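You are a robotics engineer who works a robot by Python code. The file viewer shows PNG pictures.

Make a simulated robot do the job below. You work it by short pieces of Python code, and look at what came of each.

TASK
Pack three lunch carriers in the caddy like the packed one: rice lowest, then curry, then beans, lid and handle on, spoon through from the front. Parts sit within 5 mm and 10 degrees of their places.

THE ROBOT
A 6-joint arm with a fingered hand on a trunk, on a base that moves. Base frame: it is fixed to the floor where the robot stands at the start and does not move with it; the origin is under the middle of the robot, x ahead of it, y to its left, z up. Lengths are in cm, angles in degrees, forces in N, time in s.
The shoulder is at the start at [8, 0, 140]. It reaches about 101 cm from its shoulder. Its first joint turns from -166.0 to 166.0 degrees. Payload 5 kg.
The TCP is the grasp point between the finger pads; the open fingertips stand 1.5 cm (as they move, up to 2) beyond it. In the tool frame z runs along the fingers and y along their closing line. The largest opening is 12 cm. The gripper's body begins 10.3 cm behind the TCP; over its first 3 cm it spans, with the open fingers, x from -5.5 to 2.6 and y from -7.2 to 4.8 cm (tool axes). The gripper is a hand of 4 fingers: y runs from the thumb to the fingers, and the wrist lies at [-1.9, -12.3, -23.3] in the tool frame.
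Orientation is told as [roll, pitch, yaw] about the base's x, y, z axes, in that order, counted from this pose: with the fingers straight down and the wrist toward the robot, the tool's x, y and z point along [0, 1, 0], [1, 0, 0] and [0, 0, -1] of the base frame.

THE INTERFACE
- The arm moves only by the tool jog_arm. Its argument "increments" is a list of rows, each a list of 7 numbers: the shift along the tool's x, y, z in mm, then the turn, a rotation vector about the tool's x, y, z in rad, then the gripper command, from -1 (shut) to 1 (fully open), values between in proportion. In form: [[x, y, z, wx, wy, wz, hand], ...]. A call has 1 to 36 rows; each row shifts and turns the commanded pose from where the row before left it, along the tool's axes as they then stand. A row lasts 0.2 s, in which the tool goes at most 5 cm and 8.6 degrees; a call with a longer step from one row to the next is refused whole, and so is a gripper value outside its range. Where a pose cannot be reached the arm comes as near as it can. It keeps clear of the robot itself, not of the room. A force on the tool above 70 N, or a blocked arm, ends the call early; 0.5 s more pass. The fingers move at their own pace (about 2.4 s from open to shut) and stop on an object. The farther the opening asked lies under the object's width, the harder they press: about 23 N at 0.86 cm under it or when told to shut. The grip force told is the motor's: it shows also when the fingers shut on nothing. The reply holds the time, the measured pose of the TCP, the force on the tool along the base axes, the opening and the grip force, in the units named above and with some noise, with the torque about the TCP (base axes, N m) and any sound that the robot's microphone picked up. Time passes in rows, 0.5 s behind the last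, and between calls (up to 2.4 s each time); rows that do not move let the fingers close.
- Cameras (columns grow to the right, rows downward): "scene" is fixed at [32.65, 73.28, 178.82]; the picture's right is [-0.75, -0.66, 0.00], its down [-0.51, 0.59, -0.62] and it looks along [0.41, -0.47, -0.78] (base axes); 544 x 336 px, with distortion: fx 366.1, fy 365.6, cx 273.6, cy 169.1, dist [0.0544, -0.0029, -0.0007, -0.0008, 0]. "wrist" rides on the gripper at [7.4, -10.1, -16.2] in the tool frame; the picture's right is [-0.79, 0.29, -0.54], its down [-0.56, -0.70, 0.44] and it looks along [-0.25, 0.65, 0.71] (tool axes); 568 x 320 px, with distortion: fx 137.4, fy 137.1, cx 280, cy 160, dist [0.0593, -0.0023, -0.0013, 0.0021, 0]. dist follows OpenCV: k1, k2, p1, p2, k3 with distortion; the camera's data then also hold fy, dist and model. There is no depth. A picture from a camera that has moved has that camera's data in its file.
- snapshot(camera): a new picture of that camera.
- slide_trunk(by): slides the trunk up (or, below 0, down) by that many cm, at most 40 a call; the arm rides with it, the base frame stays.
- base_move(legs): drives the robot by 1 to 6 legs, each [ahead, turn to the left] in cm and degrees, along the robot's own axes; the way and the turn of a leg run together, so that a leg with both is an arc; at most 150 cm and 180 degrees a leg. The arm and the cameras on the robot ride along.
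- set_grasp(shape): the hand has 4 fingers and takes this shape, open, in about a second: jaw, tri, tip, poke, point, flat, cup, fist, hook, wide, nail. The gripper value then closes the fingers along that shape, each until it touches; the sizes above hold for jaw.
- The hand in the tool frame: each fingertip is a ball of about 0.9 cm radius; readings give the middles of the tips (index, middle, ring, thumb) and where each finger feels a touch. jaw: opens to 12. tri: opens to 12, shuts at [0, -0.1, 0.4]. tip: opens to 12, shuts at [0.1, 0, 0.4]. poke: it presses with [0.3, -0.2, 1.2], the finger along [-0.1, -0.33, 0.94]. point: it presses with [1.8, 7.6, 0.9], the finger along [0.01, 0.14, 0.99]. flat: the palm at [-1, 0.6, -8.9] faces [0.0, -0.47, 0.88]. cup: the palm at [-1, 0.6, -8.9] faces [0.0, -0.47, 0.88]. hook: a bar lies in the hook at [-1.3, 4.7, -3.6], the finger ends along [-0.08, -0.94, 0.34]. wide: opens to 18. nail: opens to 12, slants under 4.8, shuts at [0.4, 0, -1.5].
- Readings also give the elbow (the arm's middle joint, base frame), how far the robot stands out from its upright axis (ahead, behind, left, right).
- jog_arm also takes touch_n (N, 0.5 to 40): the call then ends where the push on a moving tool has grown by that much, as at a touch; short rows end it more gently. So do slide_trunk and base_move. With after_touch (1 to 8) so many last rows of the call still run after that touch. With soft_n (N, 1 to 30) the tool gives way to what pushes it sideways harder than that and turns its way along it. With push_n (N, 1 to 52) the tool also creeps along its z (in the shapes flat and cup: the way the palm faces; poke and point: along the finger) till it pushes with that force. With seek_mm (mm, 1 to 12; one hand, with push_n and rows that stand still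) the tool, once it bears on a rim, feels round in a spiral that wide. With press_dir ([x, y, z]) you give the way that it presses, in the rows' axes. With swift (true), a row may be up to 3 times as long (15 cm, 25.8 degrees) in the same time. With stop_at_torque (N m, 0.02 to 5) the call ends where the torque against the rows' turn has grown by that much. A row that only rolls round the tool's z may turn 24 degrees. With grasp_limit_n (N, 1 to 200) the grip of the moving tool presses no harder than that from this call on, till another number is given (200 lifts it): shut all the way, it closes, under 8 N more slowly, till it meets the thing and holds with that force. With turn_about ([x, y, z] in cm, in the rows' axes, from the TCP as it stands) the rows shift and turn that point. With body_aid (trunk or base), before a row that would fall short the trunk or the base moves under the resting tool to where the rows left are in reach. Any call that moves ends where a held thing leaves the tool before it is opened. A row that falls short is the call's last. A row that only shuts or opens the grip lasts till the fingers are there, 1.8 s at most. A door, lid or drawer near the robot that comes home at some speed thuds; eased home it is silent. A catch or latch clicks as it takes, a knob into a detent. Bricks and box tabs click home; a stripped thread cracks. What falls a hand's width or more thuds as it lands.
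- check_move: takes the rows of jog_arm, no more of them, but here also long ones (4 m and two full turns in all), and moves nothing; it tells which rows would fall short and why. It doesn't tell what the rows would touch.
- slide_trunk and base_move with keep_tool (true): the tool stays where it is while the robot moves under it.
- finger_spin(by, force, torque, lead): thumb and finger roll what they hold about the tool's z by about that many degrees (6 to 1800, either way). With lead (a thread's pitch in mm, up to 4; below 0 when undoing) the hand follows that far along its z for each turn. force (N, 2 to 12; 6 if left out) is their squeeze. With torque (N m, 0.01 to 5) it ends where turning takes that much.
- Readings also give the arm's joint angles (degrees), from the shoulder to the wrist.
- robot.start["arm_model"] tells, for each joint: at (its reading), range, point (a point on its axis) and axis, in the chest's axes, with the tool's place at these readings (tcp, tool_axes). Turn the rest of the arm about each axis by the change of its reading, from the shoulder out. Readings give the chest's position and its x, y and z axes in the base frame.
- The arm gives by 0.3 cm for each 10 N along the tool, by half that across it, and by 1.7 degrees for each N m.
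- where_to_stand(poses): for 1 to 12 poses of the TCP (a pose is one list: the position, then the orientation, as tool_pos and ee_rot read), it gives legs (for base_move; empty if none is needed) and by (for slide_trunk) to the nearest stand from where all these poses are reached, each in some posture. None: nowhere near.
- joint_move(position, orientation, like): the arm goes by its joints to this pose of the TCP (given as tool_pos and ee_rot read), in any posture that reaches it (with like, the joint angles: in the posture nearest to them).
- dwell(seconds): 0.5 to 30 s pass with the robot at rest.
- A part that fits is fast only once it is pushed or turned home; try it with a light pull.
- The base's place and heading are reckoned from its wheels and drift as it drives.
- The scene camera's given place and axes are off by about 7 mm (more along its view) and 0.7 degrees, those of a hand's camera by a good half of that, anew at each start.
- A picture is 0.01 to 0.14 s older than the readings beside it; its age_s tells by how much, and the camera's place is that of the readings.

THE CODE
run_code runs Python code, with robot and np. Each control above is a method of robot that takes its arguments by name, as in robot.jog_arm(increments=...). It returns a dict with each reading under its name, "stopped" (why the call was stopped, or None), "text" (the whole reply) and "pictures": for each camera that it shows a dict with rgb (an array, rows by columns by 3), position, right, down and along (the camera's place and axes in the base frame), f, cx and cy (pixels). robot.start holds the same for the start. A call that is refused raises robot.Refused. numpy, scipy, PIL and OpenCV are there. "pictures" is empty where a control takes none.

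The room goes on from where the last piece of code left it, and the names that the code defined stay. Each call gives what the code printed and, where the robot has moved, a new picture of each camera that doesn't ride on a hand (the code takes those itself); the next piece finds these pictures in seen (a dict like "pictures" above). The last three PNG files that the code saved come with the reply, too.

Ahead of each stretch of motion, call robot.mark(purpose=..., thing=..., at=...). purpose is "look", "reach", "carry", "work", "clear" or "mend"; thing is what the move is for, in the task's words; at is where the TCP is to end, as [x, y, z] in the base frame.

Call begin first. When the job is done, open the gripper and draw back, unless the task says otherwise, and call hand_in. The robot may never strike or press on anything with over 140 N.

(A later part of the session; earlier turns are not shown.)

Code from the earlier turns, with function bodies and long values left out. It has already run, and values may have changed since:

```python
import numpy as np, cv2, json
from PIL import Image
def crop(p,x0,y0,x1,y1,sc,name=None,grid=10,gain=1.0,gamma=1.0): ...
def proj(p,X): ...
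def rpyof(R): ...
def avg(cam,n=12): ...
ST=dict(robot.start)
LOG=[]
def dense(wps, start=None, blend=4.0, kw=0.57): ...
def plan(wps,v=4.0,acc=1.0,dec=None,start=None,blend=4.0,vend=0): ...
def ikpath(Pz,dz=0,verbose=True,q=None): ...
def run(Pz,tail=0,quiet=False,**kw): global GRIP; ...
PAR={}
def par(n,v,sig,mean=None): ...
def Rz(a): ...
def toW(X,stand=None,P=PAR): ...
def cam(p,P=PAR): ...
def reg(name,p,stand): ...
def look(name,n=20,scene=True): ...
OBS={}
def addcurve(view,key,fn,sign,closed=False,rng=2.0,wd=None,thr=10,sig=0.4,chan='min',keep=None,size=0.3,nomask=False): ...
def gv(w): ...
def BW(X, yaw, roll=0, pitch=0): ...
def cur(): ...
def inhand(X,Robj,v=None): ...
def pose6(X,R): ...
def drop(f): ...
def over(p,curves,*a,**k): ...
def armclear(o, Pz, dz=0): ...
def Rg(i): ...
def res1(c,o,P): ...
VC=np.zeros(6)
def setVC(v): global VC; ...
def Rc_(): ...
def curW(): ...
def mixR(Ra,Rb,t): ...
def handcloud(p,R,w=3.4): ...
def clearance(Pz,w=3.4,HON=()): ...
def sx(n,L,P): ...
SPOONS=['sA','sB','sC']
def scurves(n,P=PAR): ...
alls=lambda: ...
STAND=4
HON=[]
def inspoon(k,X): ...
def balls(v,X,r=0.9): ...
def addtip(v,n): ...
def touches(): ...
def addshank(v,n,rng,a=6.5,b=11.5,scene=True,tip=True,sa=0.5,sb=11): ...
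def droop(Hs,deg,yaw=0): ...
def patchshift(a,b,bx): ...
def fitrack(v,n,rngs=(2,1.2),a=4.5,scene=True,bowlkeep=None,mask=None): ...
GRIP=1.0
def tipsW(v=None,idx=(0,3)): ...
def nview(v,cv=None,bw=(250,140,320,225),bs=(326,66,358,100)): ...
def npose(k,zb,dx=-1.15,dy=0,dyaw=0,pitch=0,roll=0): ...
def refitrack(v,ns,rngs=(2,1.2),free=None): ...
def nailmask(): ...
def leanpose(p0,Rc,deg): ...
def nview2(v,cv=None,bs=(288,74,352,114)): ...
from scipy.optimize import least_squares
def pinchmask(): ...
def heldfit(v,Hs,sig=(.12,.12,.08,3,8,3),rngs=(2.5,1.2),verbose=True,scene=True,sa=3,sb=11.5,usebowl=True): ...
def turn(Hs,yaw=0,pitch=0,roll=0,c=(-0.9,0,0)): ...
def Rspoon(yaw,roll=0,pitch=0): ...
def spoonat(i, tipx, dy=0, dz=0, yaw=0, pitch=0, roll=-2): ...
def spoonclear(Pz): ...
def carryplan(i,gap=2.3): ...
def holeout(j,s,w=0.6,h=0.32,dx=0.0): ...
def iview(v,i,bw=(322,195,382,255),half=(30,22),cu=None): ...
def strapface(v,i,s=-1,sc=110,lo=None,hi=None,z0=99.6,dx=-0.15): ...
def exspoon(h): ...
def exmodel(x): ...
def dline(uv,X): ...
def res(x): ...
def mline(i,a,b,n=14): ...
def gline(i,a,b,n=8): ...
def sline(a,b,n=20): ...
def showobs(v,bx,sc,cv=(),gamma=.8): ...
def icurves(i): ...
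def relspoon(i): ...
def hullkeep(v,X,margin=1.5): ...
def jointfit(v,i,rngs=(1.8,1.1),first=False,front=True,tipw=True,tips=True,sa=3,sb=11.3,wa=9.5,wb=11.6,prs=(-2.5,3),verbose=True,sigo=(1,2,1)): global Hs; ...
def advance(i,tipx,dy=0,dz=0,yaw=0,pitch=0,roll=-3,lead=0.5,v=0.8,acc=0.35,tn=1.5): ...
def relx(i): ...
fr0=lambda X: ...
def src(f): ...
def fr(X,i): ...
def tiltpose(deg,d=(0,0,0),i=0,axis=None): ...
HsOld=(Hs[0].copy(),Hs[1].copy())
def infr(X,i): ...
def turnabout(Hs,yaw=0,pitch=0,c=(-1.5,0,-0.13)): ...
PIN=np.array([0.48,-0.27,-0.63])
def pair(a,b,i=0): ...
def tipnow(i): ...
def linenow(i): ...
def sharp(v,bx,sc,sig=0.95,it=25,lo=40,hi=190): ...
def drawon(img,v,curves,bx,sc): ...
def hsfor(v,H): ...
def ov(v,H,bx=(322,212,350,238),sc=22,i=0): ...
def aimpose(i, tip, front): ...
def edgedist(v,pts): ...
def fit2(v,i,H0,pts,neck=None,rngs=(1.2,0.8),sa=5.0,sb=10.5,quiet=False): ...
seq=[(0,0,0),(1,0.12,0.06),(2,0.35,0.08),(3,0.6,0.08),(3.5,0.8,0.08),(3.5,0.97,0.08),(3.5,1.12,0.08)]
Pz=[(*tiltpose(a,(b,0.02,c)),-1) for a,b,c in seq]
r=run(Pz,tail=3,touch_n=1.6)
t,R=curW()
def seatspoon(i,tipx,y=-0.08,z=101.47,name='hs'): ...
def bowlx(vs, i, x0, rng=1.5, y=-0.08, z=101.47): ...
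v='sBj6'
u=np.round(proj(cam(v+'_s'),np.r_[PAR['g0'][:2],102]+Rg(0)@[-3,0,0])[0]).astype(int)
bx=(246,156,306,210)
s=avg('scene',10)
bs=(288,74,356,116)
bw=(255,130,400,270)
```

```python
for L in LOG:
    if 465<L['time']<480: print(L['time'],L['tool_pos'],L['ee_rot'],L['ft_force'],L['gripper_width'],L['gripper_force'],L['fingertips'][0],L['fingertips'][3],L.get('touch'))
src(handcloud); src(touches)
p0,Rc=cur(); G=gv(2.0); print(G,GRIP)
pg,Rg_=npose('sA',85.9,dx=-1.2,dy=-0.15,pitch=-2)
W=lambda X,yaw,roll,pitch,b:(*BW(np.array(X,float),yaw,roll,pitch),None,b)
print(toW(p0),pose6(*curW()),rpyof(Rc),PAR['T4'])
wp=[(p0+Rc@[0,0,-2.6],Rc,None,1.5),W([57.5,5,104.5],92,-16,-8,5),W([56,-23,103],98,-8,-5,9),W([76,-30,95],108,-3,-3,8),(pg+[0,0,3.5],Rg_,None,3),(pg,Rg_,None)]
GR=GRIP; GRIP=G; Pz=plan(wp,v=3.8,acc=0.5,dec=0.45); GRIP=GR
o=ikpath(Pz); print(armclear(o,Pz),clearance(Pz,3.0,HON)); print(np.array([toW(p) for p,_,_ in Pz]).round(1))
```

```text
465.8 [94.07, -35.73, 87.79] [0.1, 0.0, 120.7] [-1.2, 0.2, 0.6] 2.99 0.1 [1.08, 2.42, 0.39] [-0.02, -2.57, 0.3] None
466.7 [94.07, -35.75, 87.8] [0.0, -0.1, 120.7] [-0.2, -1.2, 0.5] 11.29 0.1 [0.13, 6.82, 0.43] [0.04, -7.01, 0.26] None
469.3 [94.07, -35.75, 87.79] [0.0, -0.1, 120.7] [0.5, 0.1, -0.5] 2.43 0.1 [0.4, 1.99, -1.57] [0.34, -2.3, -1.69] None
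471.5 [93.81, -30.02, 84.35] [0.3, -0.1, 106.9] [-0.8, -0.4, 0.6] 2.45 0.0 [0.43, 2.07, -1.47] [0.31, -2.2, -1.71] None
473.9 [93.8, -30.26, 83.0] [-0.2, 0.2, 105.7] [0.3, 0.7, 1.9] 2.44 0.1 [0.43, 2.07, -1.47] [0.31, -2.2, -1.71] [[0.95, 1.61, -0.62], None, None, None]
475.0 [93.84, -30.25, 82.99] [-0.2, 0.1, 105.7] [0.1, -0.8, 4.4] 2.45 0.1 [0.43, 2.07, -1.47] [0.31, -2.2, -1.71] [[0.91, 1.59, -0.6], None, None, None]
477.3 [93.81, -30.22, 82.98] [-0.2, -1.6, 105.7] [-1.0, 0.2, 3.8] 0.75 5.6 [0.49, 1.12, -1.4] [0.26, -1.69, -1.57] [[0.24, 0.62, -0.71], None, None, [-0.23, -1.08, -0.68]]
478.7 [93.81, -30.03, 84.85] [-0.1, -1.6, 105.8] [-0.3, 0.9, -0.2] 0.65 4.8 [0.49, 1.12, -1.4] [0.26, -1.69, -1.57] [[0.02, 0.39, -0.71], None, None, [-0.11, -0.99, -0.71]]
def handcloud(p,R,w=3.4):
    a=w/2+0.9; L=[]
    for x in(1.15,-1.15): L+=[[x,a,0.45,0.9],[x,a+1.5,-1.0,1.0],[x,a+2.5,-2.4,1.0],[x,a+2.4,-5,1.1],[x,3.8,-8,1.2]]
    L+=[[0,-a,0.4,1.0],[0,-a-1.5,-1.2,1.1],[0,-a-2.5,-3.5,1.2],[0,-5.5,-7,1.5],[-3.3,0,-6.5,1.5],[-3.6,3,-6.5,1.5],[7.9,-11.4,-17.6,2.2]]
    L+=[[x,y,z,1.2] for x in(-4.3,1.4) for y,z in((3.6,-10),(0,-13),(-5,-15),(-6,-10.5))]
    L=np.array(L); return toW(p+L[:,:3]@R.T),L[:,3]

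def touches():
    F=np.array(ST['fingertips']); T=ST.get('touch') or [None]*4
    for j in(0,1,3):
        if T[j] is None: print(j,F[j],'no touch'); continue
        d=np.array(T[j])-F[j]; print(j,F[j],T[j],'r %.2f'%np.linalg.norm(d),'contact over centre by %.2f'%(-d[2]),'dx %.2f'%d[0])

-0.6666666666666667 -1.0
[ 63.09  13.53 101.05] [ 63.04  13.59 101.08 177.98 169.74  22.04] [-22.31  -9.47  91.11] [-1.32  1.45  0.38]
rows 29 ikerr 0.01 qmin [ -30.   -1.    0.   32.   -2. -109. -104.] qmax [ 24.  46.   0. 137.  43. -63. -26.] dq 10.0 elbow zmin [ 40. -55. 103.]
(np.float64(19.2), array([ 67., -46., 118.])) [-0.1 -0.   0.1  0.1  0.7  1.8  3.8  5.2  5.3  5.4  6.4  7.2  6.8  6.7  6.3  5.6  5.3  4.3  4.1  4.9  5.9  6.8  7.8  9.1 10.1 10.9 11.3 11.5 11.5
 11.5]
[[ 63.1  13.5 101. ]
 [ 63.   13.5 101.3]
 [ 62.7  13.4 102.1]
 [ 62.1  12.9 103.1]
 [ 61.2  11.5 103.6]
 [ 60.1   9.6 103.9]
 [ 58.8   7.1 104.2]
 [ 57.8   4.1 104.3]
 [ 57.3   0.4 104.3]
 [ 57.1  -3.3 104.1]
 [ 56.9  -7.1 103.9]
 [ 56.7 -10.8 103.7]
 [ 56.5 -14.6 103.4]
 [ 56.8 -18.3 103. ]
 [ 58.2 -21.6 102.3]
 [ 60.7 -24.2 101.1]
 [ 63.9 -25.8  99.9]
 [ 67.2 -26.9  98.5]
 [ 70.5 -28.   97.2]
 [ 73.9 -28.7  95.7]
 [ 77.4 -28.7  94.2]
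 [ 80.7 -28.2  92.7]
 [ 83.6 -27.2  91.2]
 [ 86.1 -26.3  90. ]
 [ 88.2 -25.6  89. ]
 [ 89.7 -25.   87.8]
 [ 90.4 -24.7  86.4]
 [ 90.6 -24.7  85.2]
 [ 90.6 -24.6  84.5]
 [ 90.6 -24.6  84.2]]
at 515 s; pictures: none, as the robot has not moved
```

```python
p0,Rc=cur(); G=gv(1.9)
pe=p0+Rc_().T@Rg(0)@[-1.2,-0.5,2.8]
robot.mark(purpose='clear',thing='spoon',at=pe.round(1).tolist())
Pz=[(p0,Rc,GRIP),(p0,Rc,G)]+[(p0+Rc_().T@Rg(0)@d,Rc,G) for d in([0,0,0.35],[-0.1,0,1.1],[-0.5,-0.15,2.0],[-1.0,-0.4,2.6],[-1.2,-0.5,2.8])]
r=run(Pz,tail=0); print(r['fingertips'],r.get('touch'))
w=look('sBrel',n=20); PAR['v_sBrel'][:]=VC; v='sBrel'
print(bowlx(v+'_s',0,7.1)); seatspoon(0,7.1)
u=np.round(proj(cam(v+'_s'),np.r_[PAR['g0'][:2],102]+Rg(0)@[-3,0,0])[0]).astype(int); bx=(u[0]-36,u[1]-24,u[0]+34,u[1]+22)
Image.fromarray(np.vstack([crop(cam(v+'_s'),*bx,14,gamma=.7),over(cam(v+'_s'),icurves(0)[:7],bx,14)])).save('b.png')
bx=(236,156,316,230); Image.fromarray(np.hstack([crop(cam(v),*bx,11,gamma=.7),over(cam(v),icurves(0)[:8],bx,11)])).save('a.png')
```

```text
t 517.9 pos [ 63.41  11.61 103.89] rot [-22.39  -9.44  91.18] F [0.4, 0.2, 0.3] M [0.0, 0.03, 0.05] w 1.94 0.0 q [-30.0, 30.7, 0.0, 88.5, -1.9, -68.2, -26.7] chest [31.88, -61.97, 143.64]  
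[[0.33, 1.89, -1.52], [-1.12, -0.52, -5.53], [-3.29, -0.85, -6.52], [0.31, -1.95, -1.53]] None
(np.float64(7.35), 13)
at 518 s; pictures: scene, b.png, a.png
```

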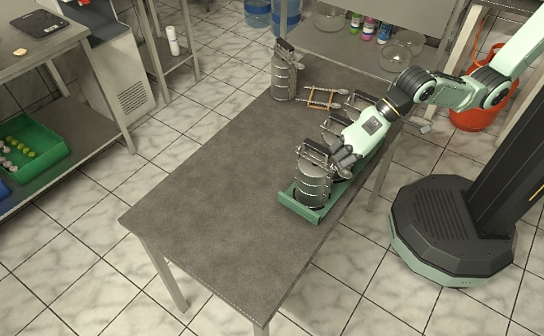

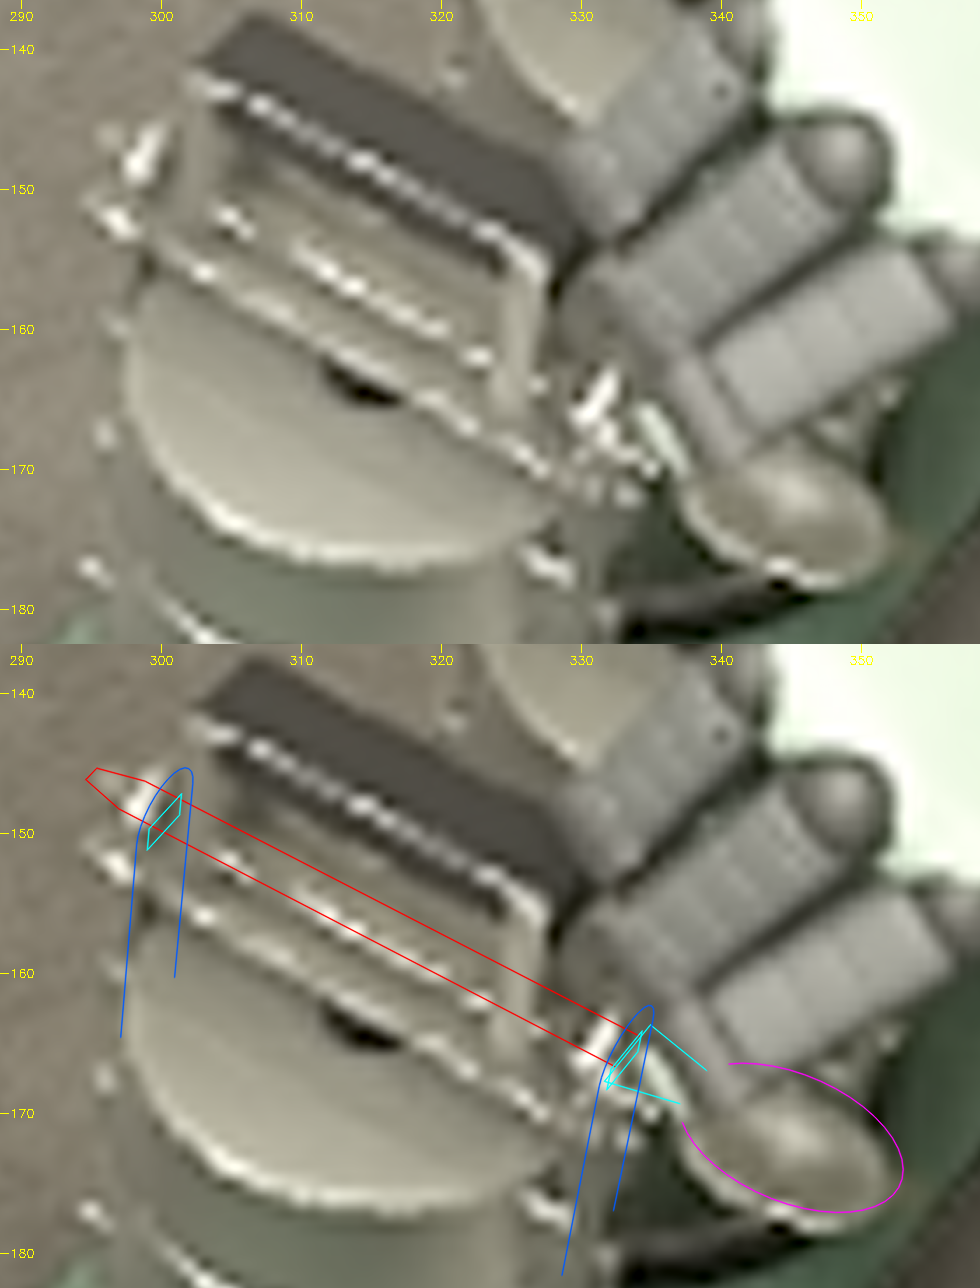

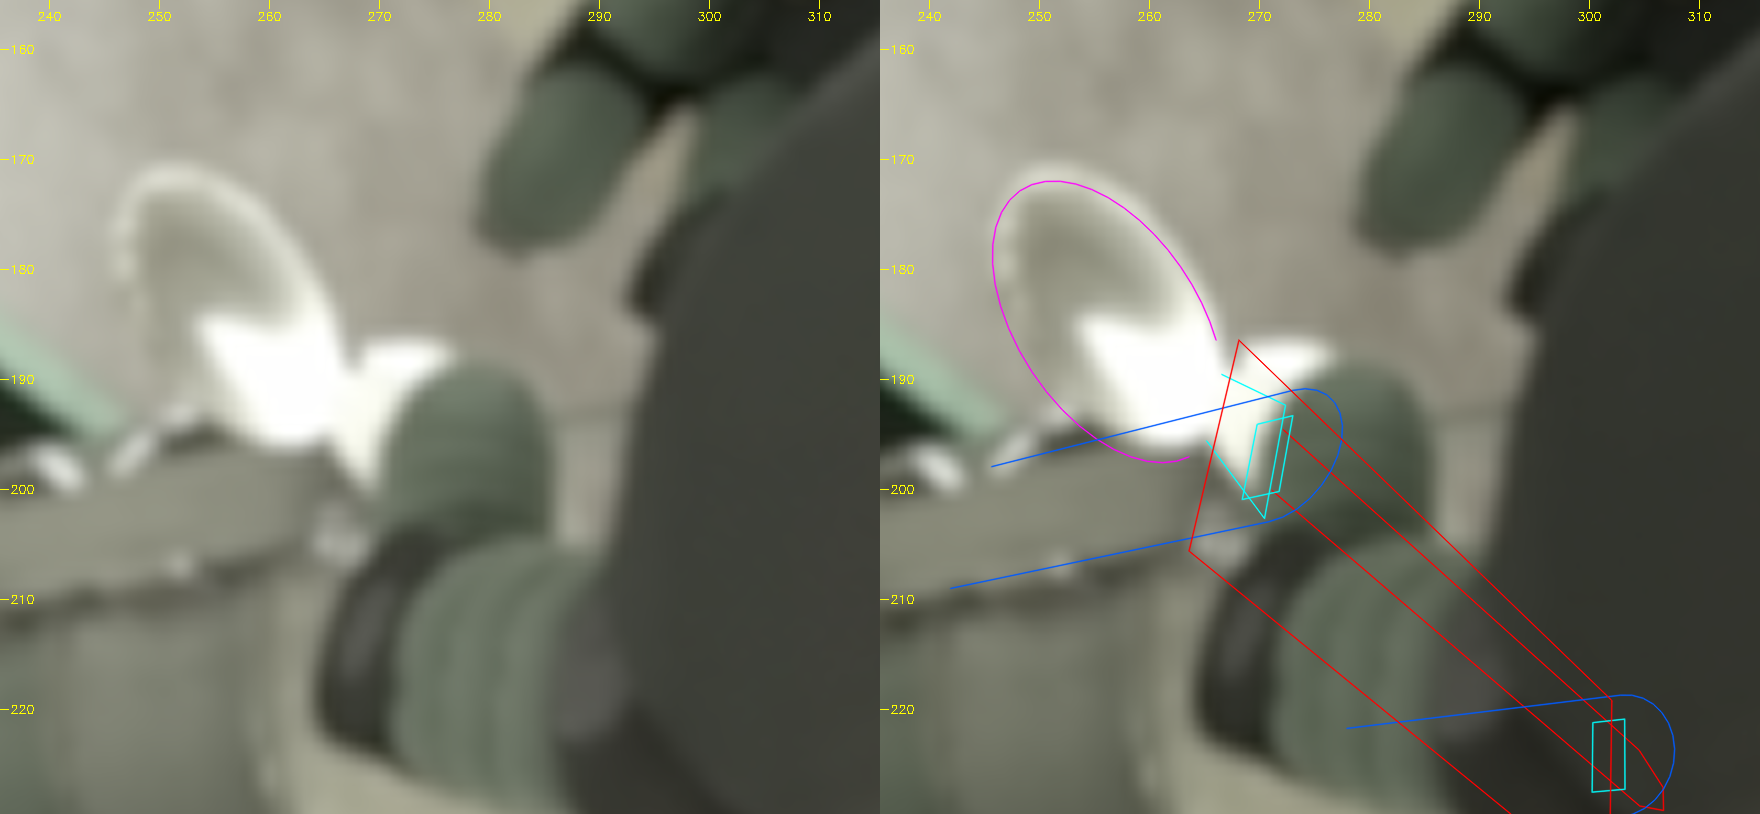

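```python
p0,Rc=cur()
pg,Rg_=npose('sA',85.9,dx=-1.2,dy=-0.15,pitch=-3)
wp=[W([57.5,4,104.6],92,-16,-8,4),W([56,-23,103],98,-8,-5,9),W([76,-30,95],108,-3,-3,8),(pg+[0,0,3.5],Rg_,None,3),(pg,Rg_,None)]
Pz=plan(wp,v=3.8,acc=0.6,dec=0.45)
o=ikpath(Pz); print(armclear(o,Pz),clearance(Pz,3.0,HON)); assert o[:,7].max()<0.2
robot.mark(purpose='reach',thing='spoon',at=npose('sA',84.6,dx=-1.2,dy=-0.15,pitch=-3)[0].round(1).tolist())
r=run(Pz,tail=1)
look('sAn',n=30); PAR['v_sAn'][:]=VC; par('v_sAn',VC,[.25,.25,.25,.15,.15,.15])
bw=(225,135,375,265); Image.fromarray(np.hstack([crop(cam('sAn'),*bw,6,gamma=.7),over(cam('sAn'),alls()+balls('sAn',tipsW('sAn')),bw,6)])).save('a.png')
bs=(288,70,356,116); Image.fromarray(np.hstack([crop(cam('sAn_s'),*bs,13,gamma=.8),over(cam('sAn_s'),alls()+balls('sAn_s',tipsW('sAn')),bs,13)])).save('b.png')
print(inspoon('sA',tipsW())-[3.61,0,0],r['fingertips'])
```

```text
rows 28 ikerr 0.01 qmin [ -30.   -1.    0.   30.   -2. -109. -105.] qmax [ 24.  46.   0. 137.  43. -68. -26.] dq 10.0 elbow zmin [ 40. -55. 103.]
(np.float64(19.4), array([ 68., -46., 118.])) [ 0.9  0.8  0.9  1.4  2.3  4.4  5.3  5.2  5.5  6.8  7.3  6.8  6.7  6.2  5.5  5.2  4.2  4.1  5.   6.   6.9  7.9  9.1 10.2 10.9 11.4 11.5 11.5 11.5]
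t 523.9 pos [ 91.75 -26.19  84.14] rot [  0.33  -3.17 115.85] F [-0.3, 0.1, 0.1] M [0.0, 0.01, -0.01] w 1.94 0.0 q [23.0, 47.2, 0.0, 28.5, 39.8, -84.6, -105.5] chest [31.9, -62.06, 143.61]  
[[-1.18  1.92  1.98]
 [-1.13 -1.92  1.77]] [[0.33, 1.89, -1.52], [-1.12, -0.52, -5.53], [-3.29, -0.85, -6.52], [0.31, -1.95, -1.53]]
at 524 s; pictures: scene, a.png, b.png
```

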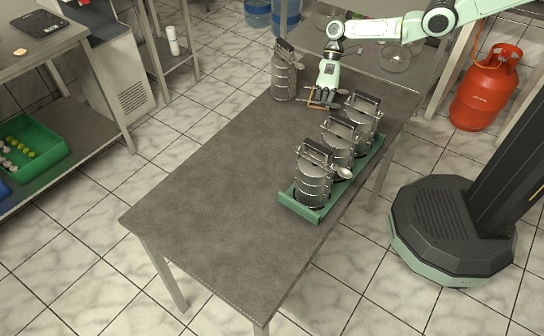

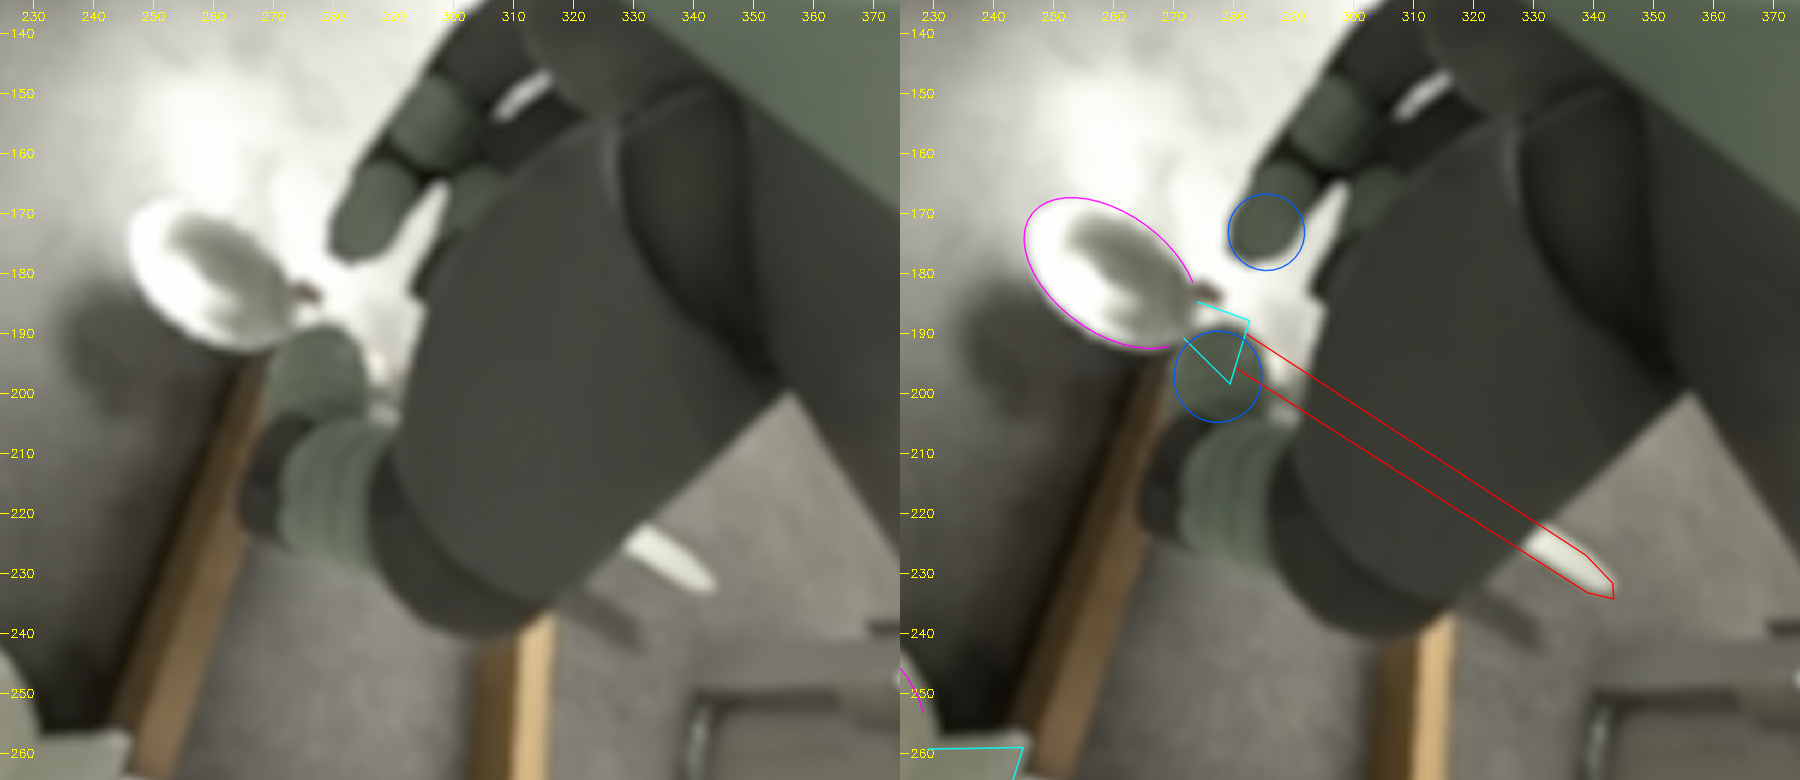

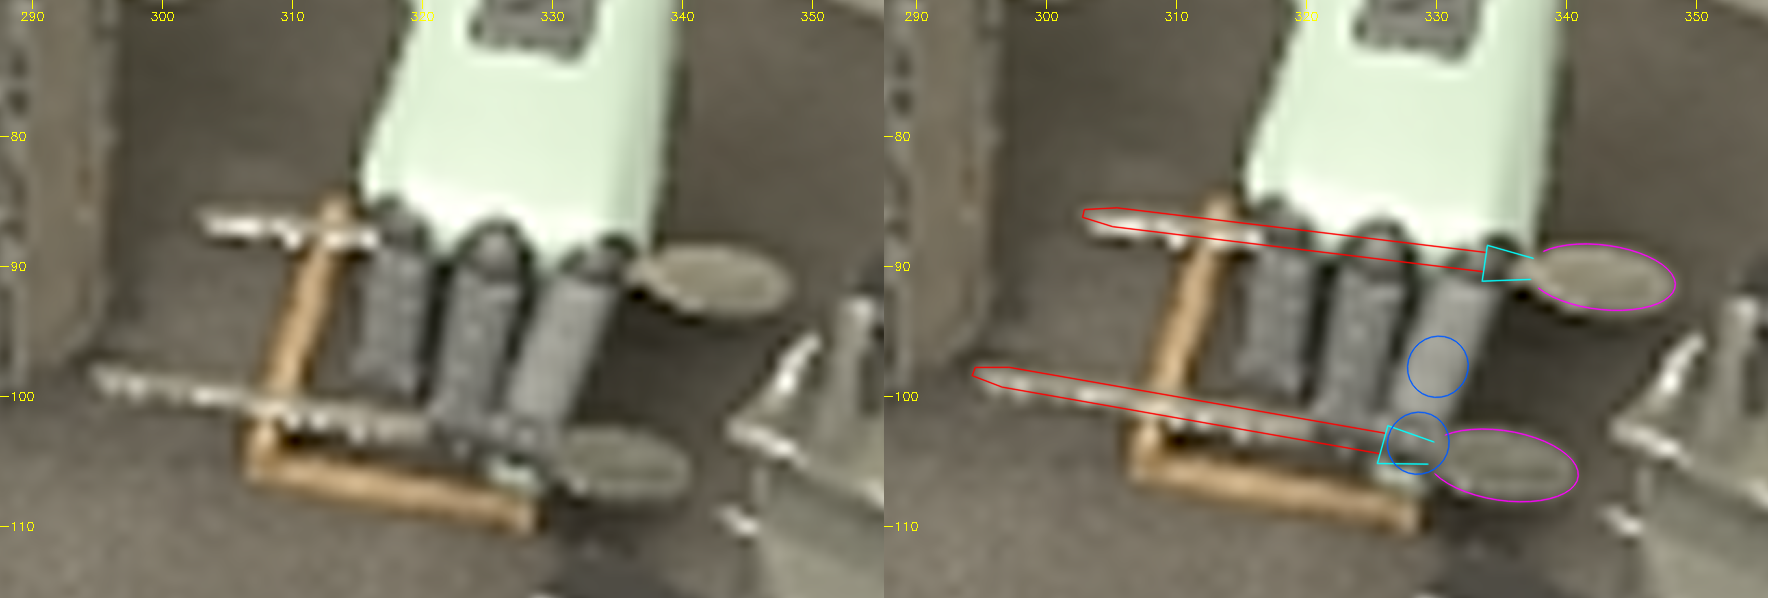

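```python
refitrack('sAn',['sA'],free=['v_sAn']); setVC('sAn'); print(VC,inspoon('sA',tipsW())-[3.61,0,0])
p0,Rc=cur(); p2,R2=npose('sA',84.3,dx=-1.2,dy=-0.3,pitch=-2); print(p2-p0,rpyof(R2))
dz=np.cumsum([0,.25,.3,.25,.15,.12,.1,.1,.1,.1,.1,.1])
Pz=[(np.r_[p0[:2]+(p2[:2]-p0[:2])*min(1,k/3),p0[2]-z],mixR(Rc,R2,min(1,k/3)),GRIP) for k,z in enumerate(dz)]
r=run(Pz,touch_n=2.0,tail=1); touches(); print(inspoon('sA',tipsW())-[3.61,0,0])
look('sAdn',n=30); PAR['v_sAdn'][:]=VC; par('v_sAdn',VC,[.2,.2,.1,.1,.1,.1]); refitrack('sAdn',['sA'],free=['v_sAdn']); setVC('sAdn'); print(VC,inspoon('sA',tipsW())-[3.61,0,0])
nview2('sAdn',bs=(290,76,354,116))
```

```text
v_sAn [-0.12 -0.    0.11 -0.01  0.11  0.19] +- [0.02 0.04 0.06 0.15 0.14 0.13]
('sAn', 'sAbowl') 31 med 0.24 rms 0.45 
('sAn', 'sAsh-1') 3 med 0.54 rms 0.60 
('sAn', 'sAtip') 4 med 0.15 rms 0.15 
[-0.12 -0.    0.11 -0.01  0.11  0.19] [[-1.26  1.89  2.05]
 [-1.22 -1.94  1.85]]
[ 0.18 -0.12 -1.57] [  0.    -2.   115.83]
t 526.1 pos [ 91.8  -26.43  83.08] rot [ -0.44  -2.16 115.97] F [0.4, 0.5, 1.0] M [-0.02, -0.01, 0.0] w 1.97 0.1 q [22.9, 47.7, 0.0, 25.9, 39.1, -82.1, -107.0] chest [31.86, -62.08, 143.61] STOP stopped in row 9: the force on the tool changed by as much as was asked; the commanded pose now lies on the row's line, as far along as the tool got
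    {'touch': [None, None, None, [0.26, -2.04, -0.69]], 'stopped in row 9': "the force on the tool changed by as much as was asked; the commanded pose now lies on the row's line, as far along as the tool got"}
0 [ 0.33  1.89 -1.52] no touch
1 [-1.12 -0.52 -5.53] no touch
3 [ 0.29 -1.91 -1.56] [0.26, -2.04, -0.69] r 0.88 contact over centre by -0.87 dx -0.03
[[-1.34  1.68  0.95]
 [-1.28 -2.12  0.85]]
v_sAdn [-0.01 -0.    0.11 -0.04  0.21  0.1 ] +- [0.02 0.04 0.05 0.1  0.09 0.09]
('sAdn', 'sAbowl') 30 med 0.27 rms 0.48 
('sAdn', 'sAsh-1') 4 med 0.45 rms 0.44 
('sAdn', 'sAtip') 4 med 0.20 rms 0.20 
[-0.01 -0.    0.11 -0.04  0.21  0.1 ] [[-1.24  1.63  0.96]
 [-1.19 -2.17  0.86]]
at 526 s; pictures: scene, a.png, b.png
```

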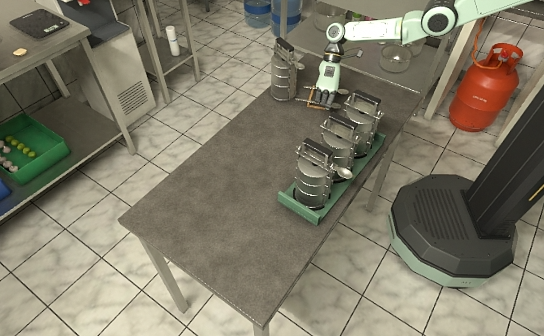

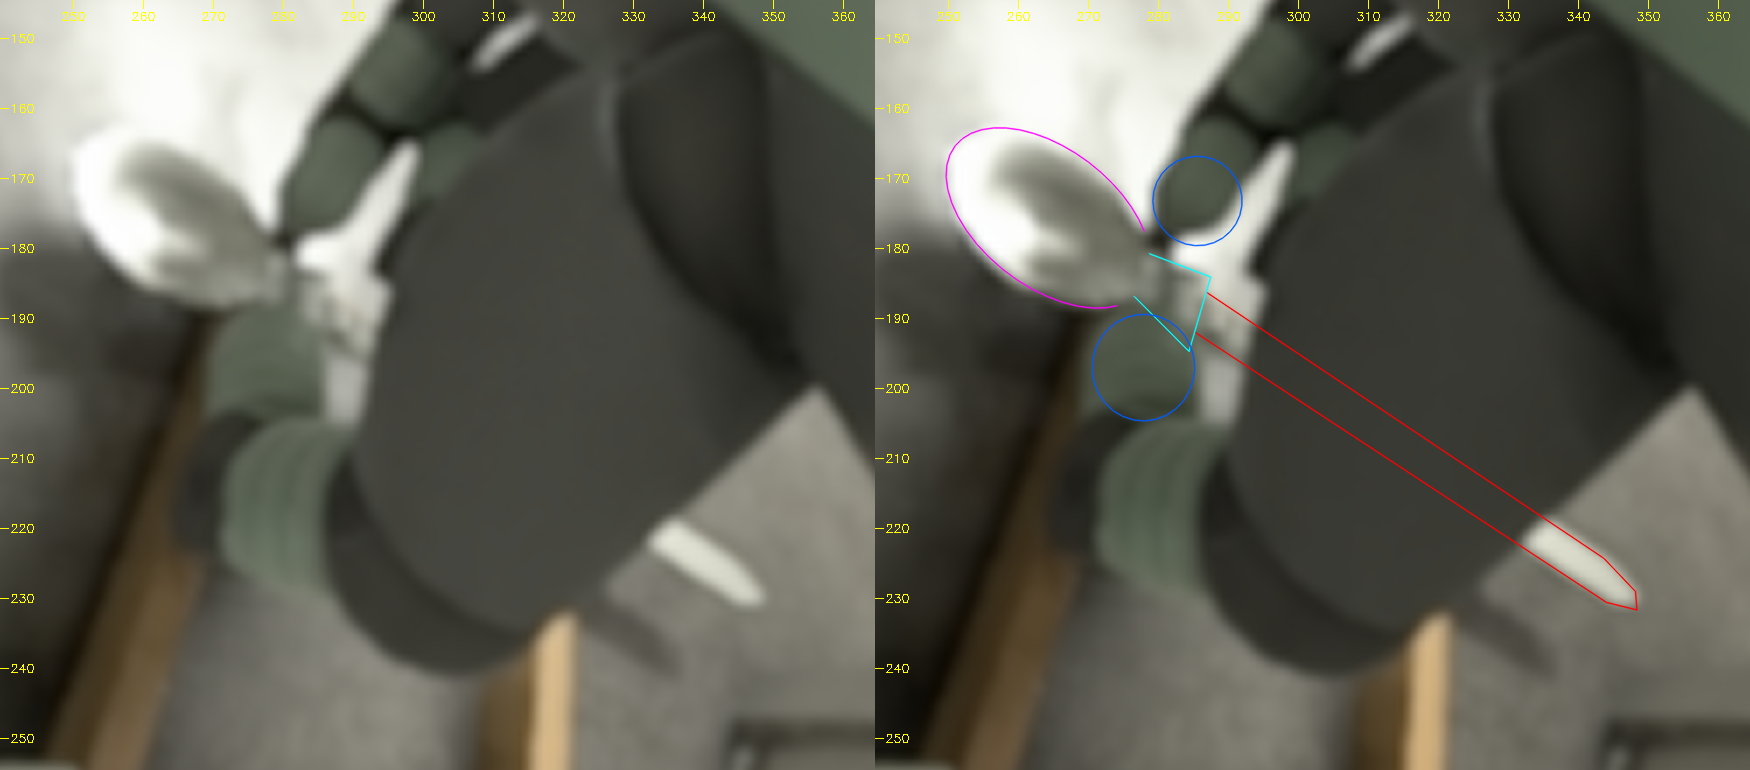

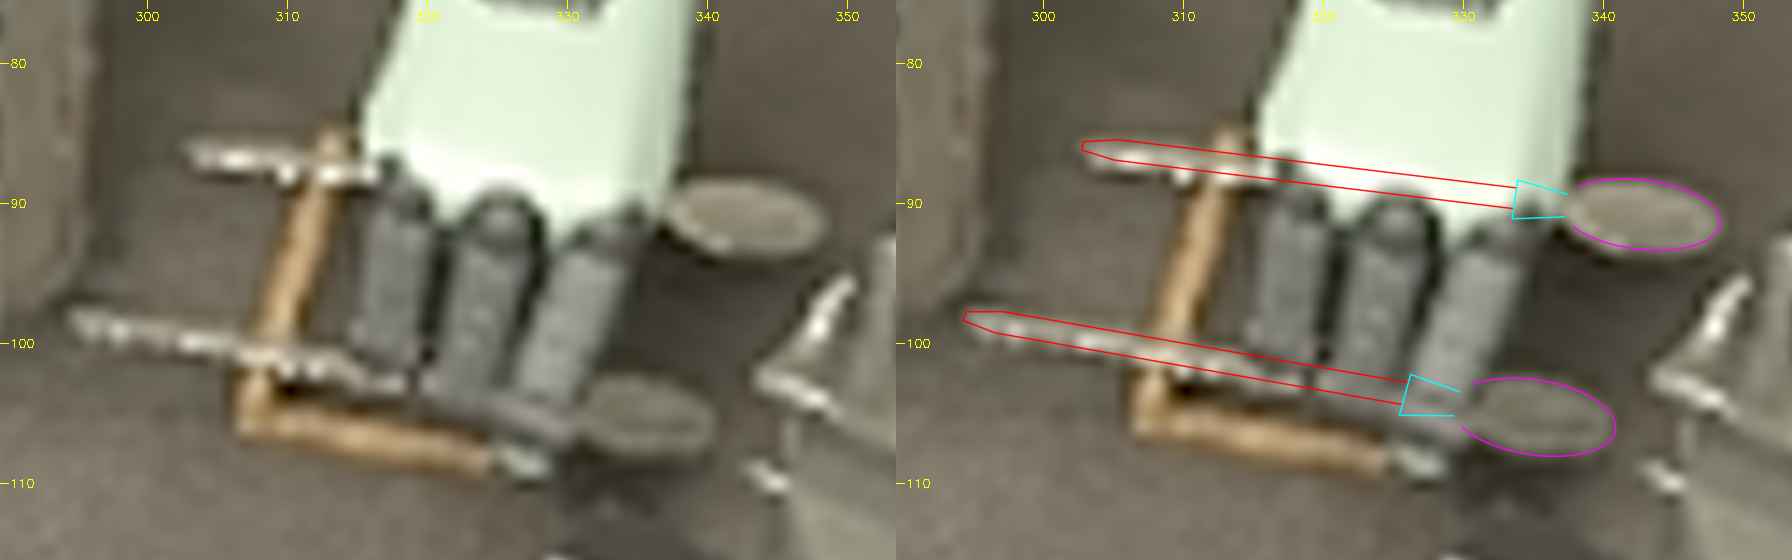

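```python
p0,Rc=cur(); piv=np.array([0.3,-2.0,-0.69])
pa,Ra=leanpose(p0,Rc,0.8); print(rpyof(Ra),(pa+Ra@[0.4,1.4,-0.6])-(p0+Rc@[0.4,1.4,-0.6]))
Pz=[(p0,Rc,GRIP),(pa,Ra,GRIP),(pa,Ra,GRIP),(pa,Ra,GRIP)]+[(pa,Ra,-1)]*4
r=run(Pz,push_n=3,grasp_limit_n=5); touches(); print(inspoon('sA',tipsW())-[3.61,0,0])
look('sAg',n=30); PAR['v_sAg'][:]=VC; nview2('sAg',bs=(290,76,354,116))
```

```text
[ -0.44  -1.36 115.97] [ 0.    0.   -0.05]
t 528.0 pos [ 91.87 -26.43  82.89] rot [ -0.37  -1.18 115.76] F [-0.5, 1.3, 2.4] M [0.0, 0.04, -0.02] w 0.94 4.5 q [22.5, 47.5, 0.0, 26.5, 38.2, -82.0, -106.3] chest [31.75, -61.97, 143.68]  
    {'mean force': [-0.36, 0.06, 2.59], 'touch': [[0.08, 0.68, -0.71], None, None, [-0.15, -0.91, -0.67]]}
0 [ 0.42  1.17 -1.49] [0.08, 0.68, -0.71] r 0.98 contact over centre by -0.78 dx -0.34
1 [-1.02 -0.4  -6.26] no touch
3 [ 0.44 -1.73 -1.67] [-0.15, -0.91, -0.67] r 1.42 contact over centre by -1.00 dx -0.59
[[-1.26  0.91  0.7 ]
 [-1.27 -1.99  0.81]]
at 528 s; pictures: scene, a.png, b.png
```

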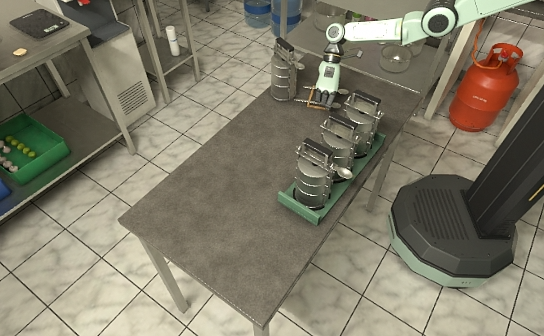

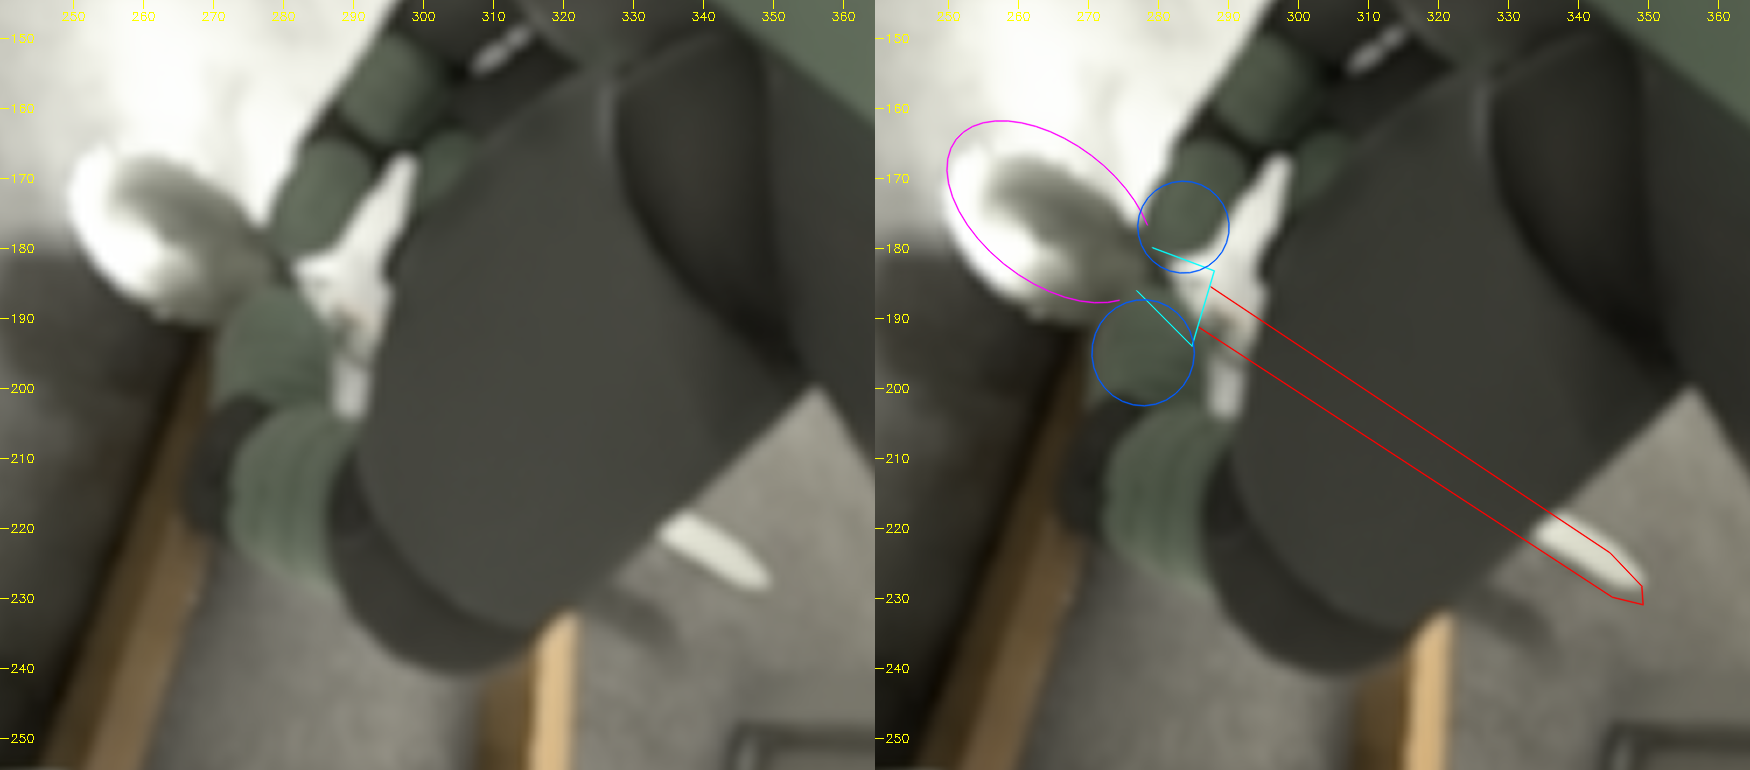

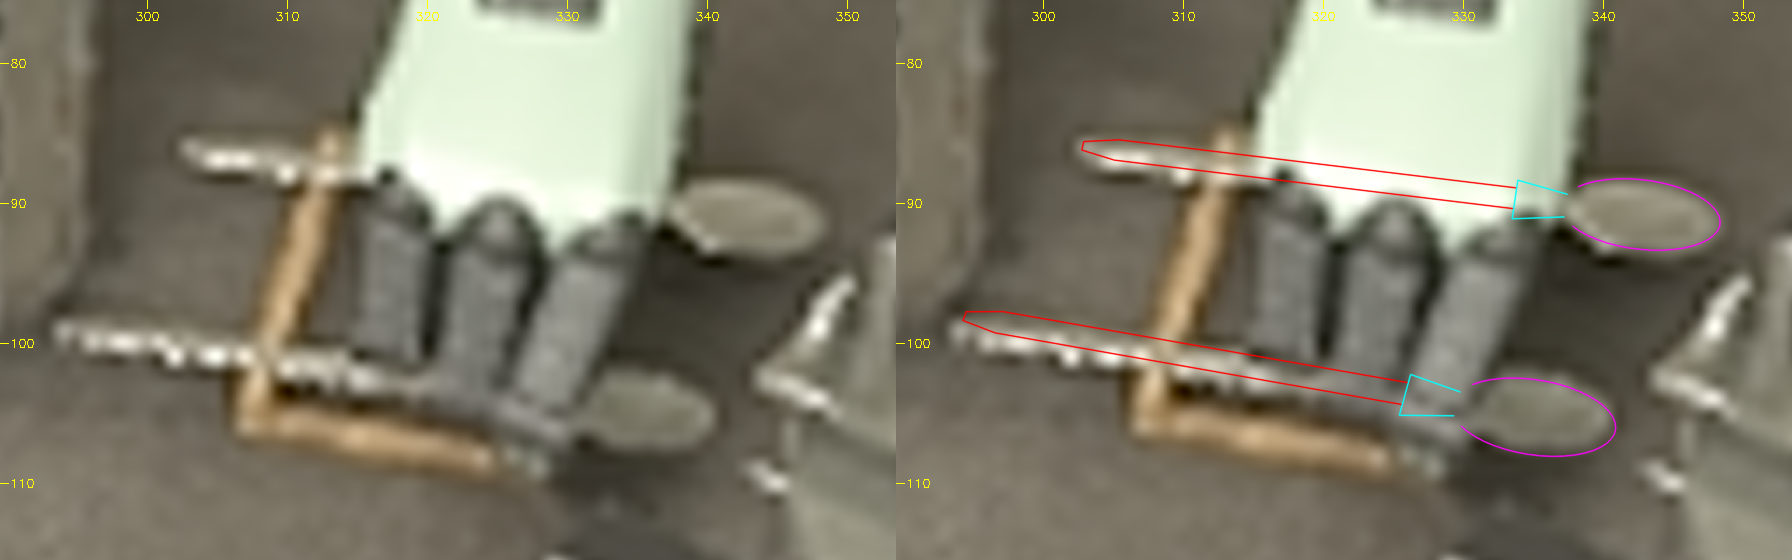

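```python
drop(lambda k:k[1][:2]=='sA'); f=PAR['sA']; par('sA',[f[0],f[1]-0.25,f[2]+2.5],[.4,.4,3]); refitrack('sAg',['sA'],rngs=(2.5,1.5,1.2))
Hs0=inhand([*PAR['sA'][:2],PAR['zsp'][0]],Rz(PAR['sA'][2]),'sAg'); print(PAR['sA'],Hs0[0],Hs0[0]+Hs0[1]@[12.64,0,0])
p0,Rc=cur(); Hs=HsOld
robot.mark(purpose='carry',thing='spoon',at=spoonat(1,7.1)[0].round(1).tolist())
Pz=[(p0+[0,0,z],Rc,-1) for z in(0,0.3,0.9,1.5,1.9,2.0)]
r=run(Pz,tail=2); touches(); look('sAup',n=30); PAR['v_sAup'][:]=VC
Hs=heldfit('sAup',(HsOld[0],HsOld[1]),sig=(.15,.15,.1,4,8,4),rngs=(3,1.5,1.2)); print(Hs, HsOld[0]+HsOld[1]@[12.64,0,0])
nview2('sAup',scurves('hs'),bs=(290,74,354,114))
```

```text
sA [ 91.64 -24.46  29.25] +- [0.02 0.02 0.16]
('sAg', 'sAbowl') 28 med 0.40 rms 0.56 
('sAg', 'sAsh-1') 4 med 0.01 rms 0.03 
('sAg', 'sAtip') 4 med 0.35 rms 0.39 
[ 91.64 -24.46  29.25] [-1.   -0.05 -0.94] [-13.62   0.62  -0.89]
t 529.6 pos [ 92.03 -26.37  84.76] rot [ -0.33  -1.13 115.79] F [-0.4, 0.0, -0.2] M [0.02, 0.01, -0.03] w 0.82 3.4 q [22.5, 44.8, 0.0, 35.2, 37.8, -86.8, -102.6] chest [31.98, -61.98, 143.72]  
    {'mean force': [0.16, -0.41, -0.22], 'touch': [[0.01, 0.54, -0.72], None, None, [-0.22, -0.87, -0.66]]}
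0 [ 0.42  1.17 -1.49] [0.01, 0.54, -0.72] r 1.08 contact over centre by -0.77 dx -0.41
1 [-1.12 -0.39 -6.36] no touch
3 [ 0.23 -1.55 -1.74] [-0.22, -0.87, -0.66] r 1.35 contact over centre by -1.08 dx -0.45
('sAup', 'hssh-1') 10 med 0.05 rms 0.09 
('sAup_s', 'hsline') 20 med 0.19 rms 0.24 
('sAup', 'hsbowl') 29 med 0.19 rms 0.32 
('sAup', 'hssh1') 5 med 0.04 rms 0.07 
('sAup', 'hstip') 4 med 0.14 rms 0.15 
hs [ 91.83 -24.24  85.58  30.56  -5.53   0.88] tip in tool [-13.7    1.01  -0.47] neck [-0.2  -0.01 -0.6 ]
(array([-1.1 ,  0.07, -0.71]), array([[-1.  ,  0.08, -0.01],
       [ 0.07,  0.99,  0.12],
       [ 0.02,  0.12, -0.99]])) [-13.68   0.57  -0.75]
at 530 s; pictures: scene, a.png, b.png
```

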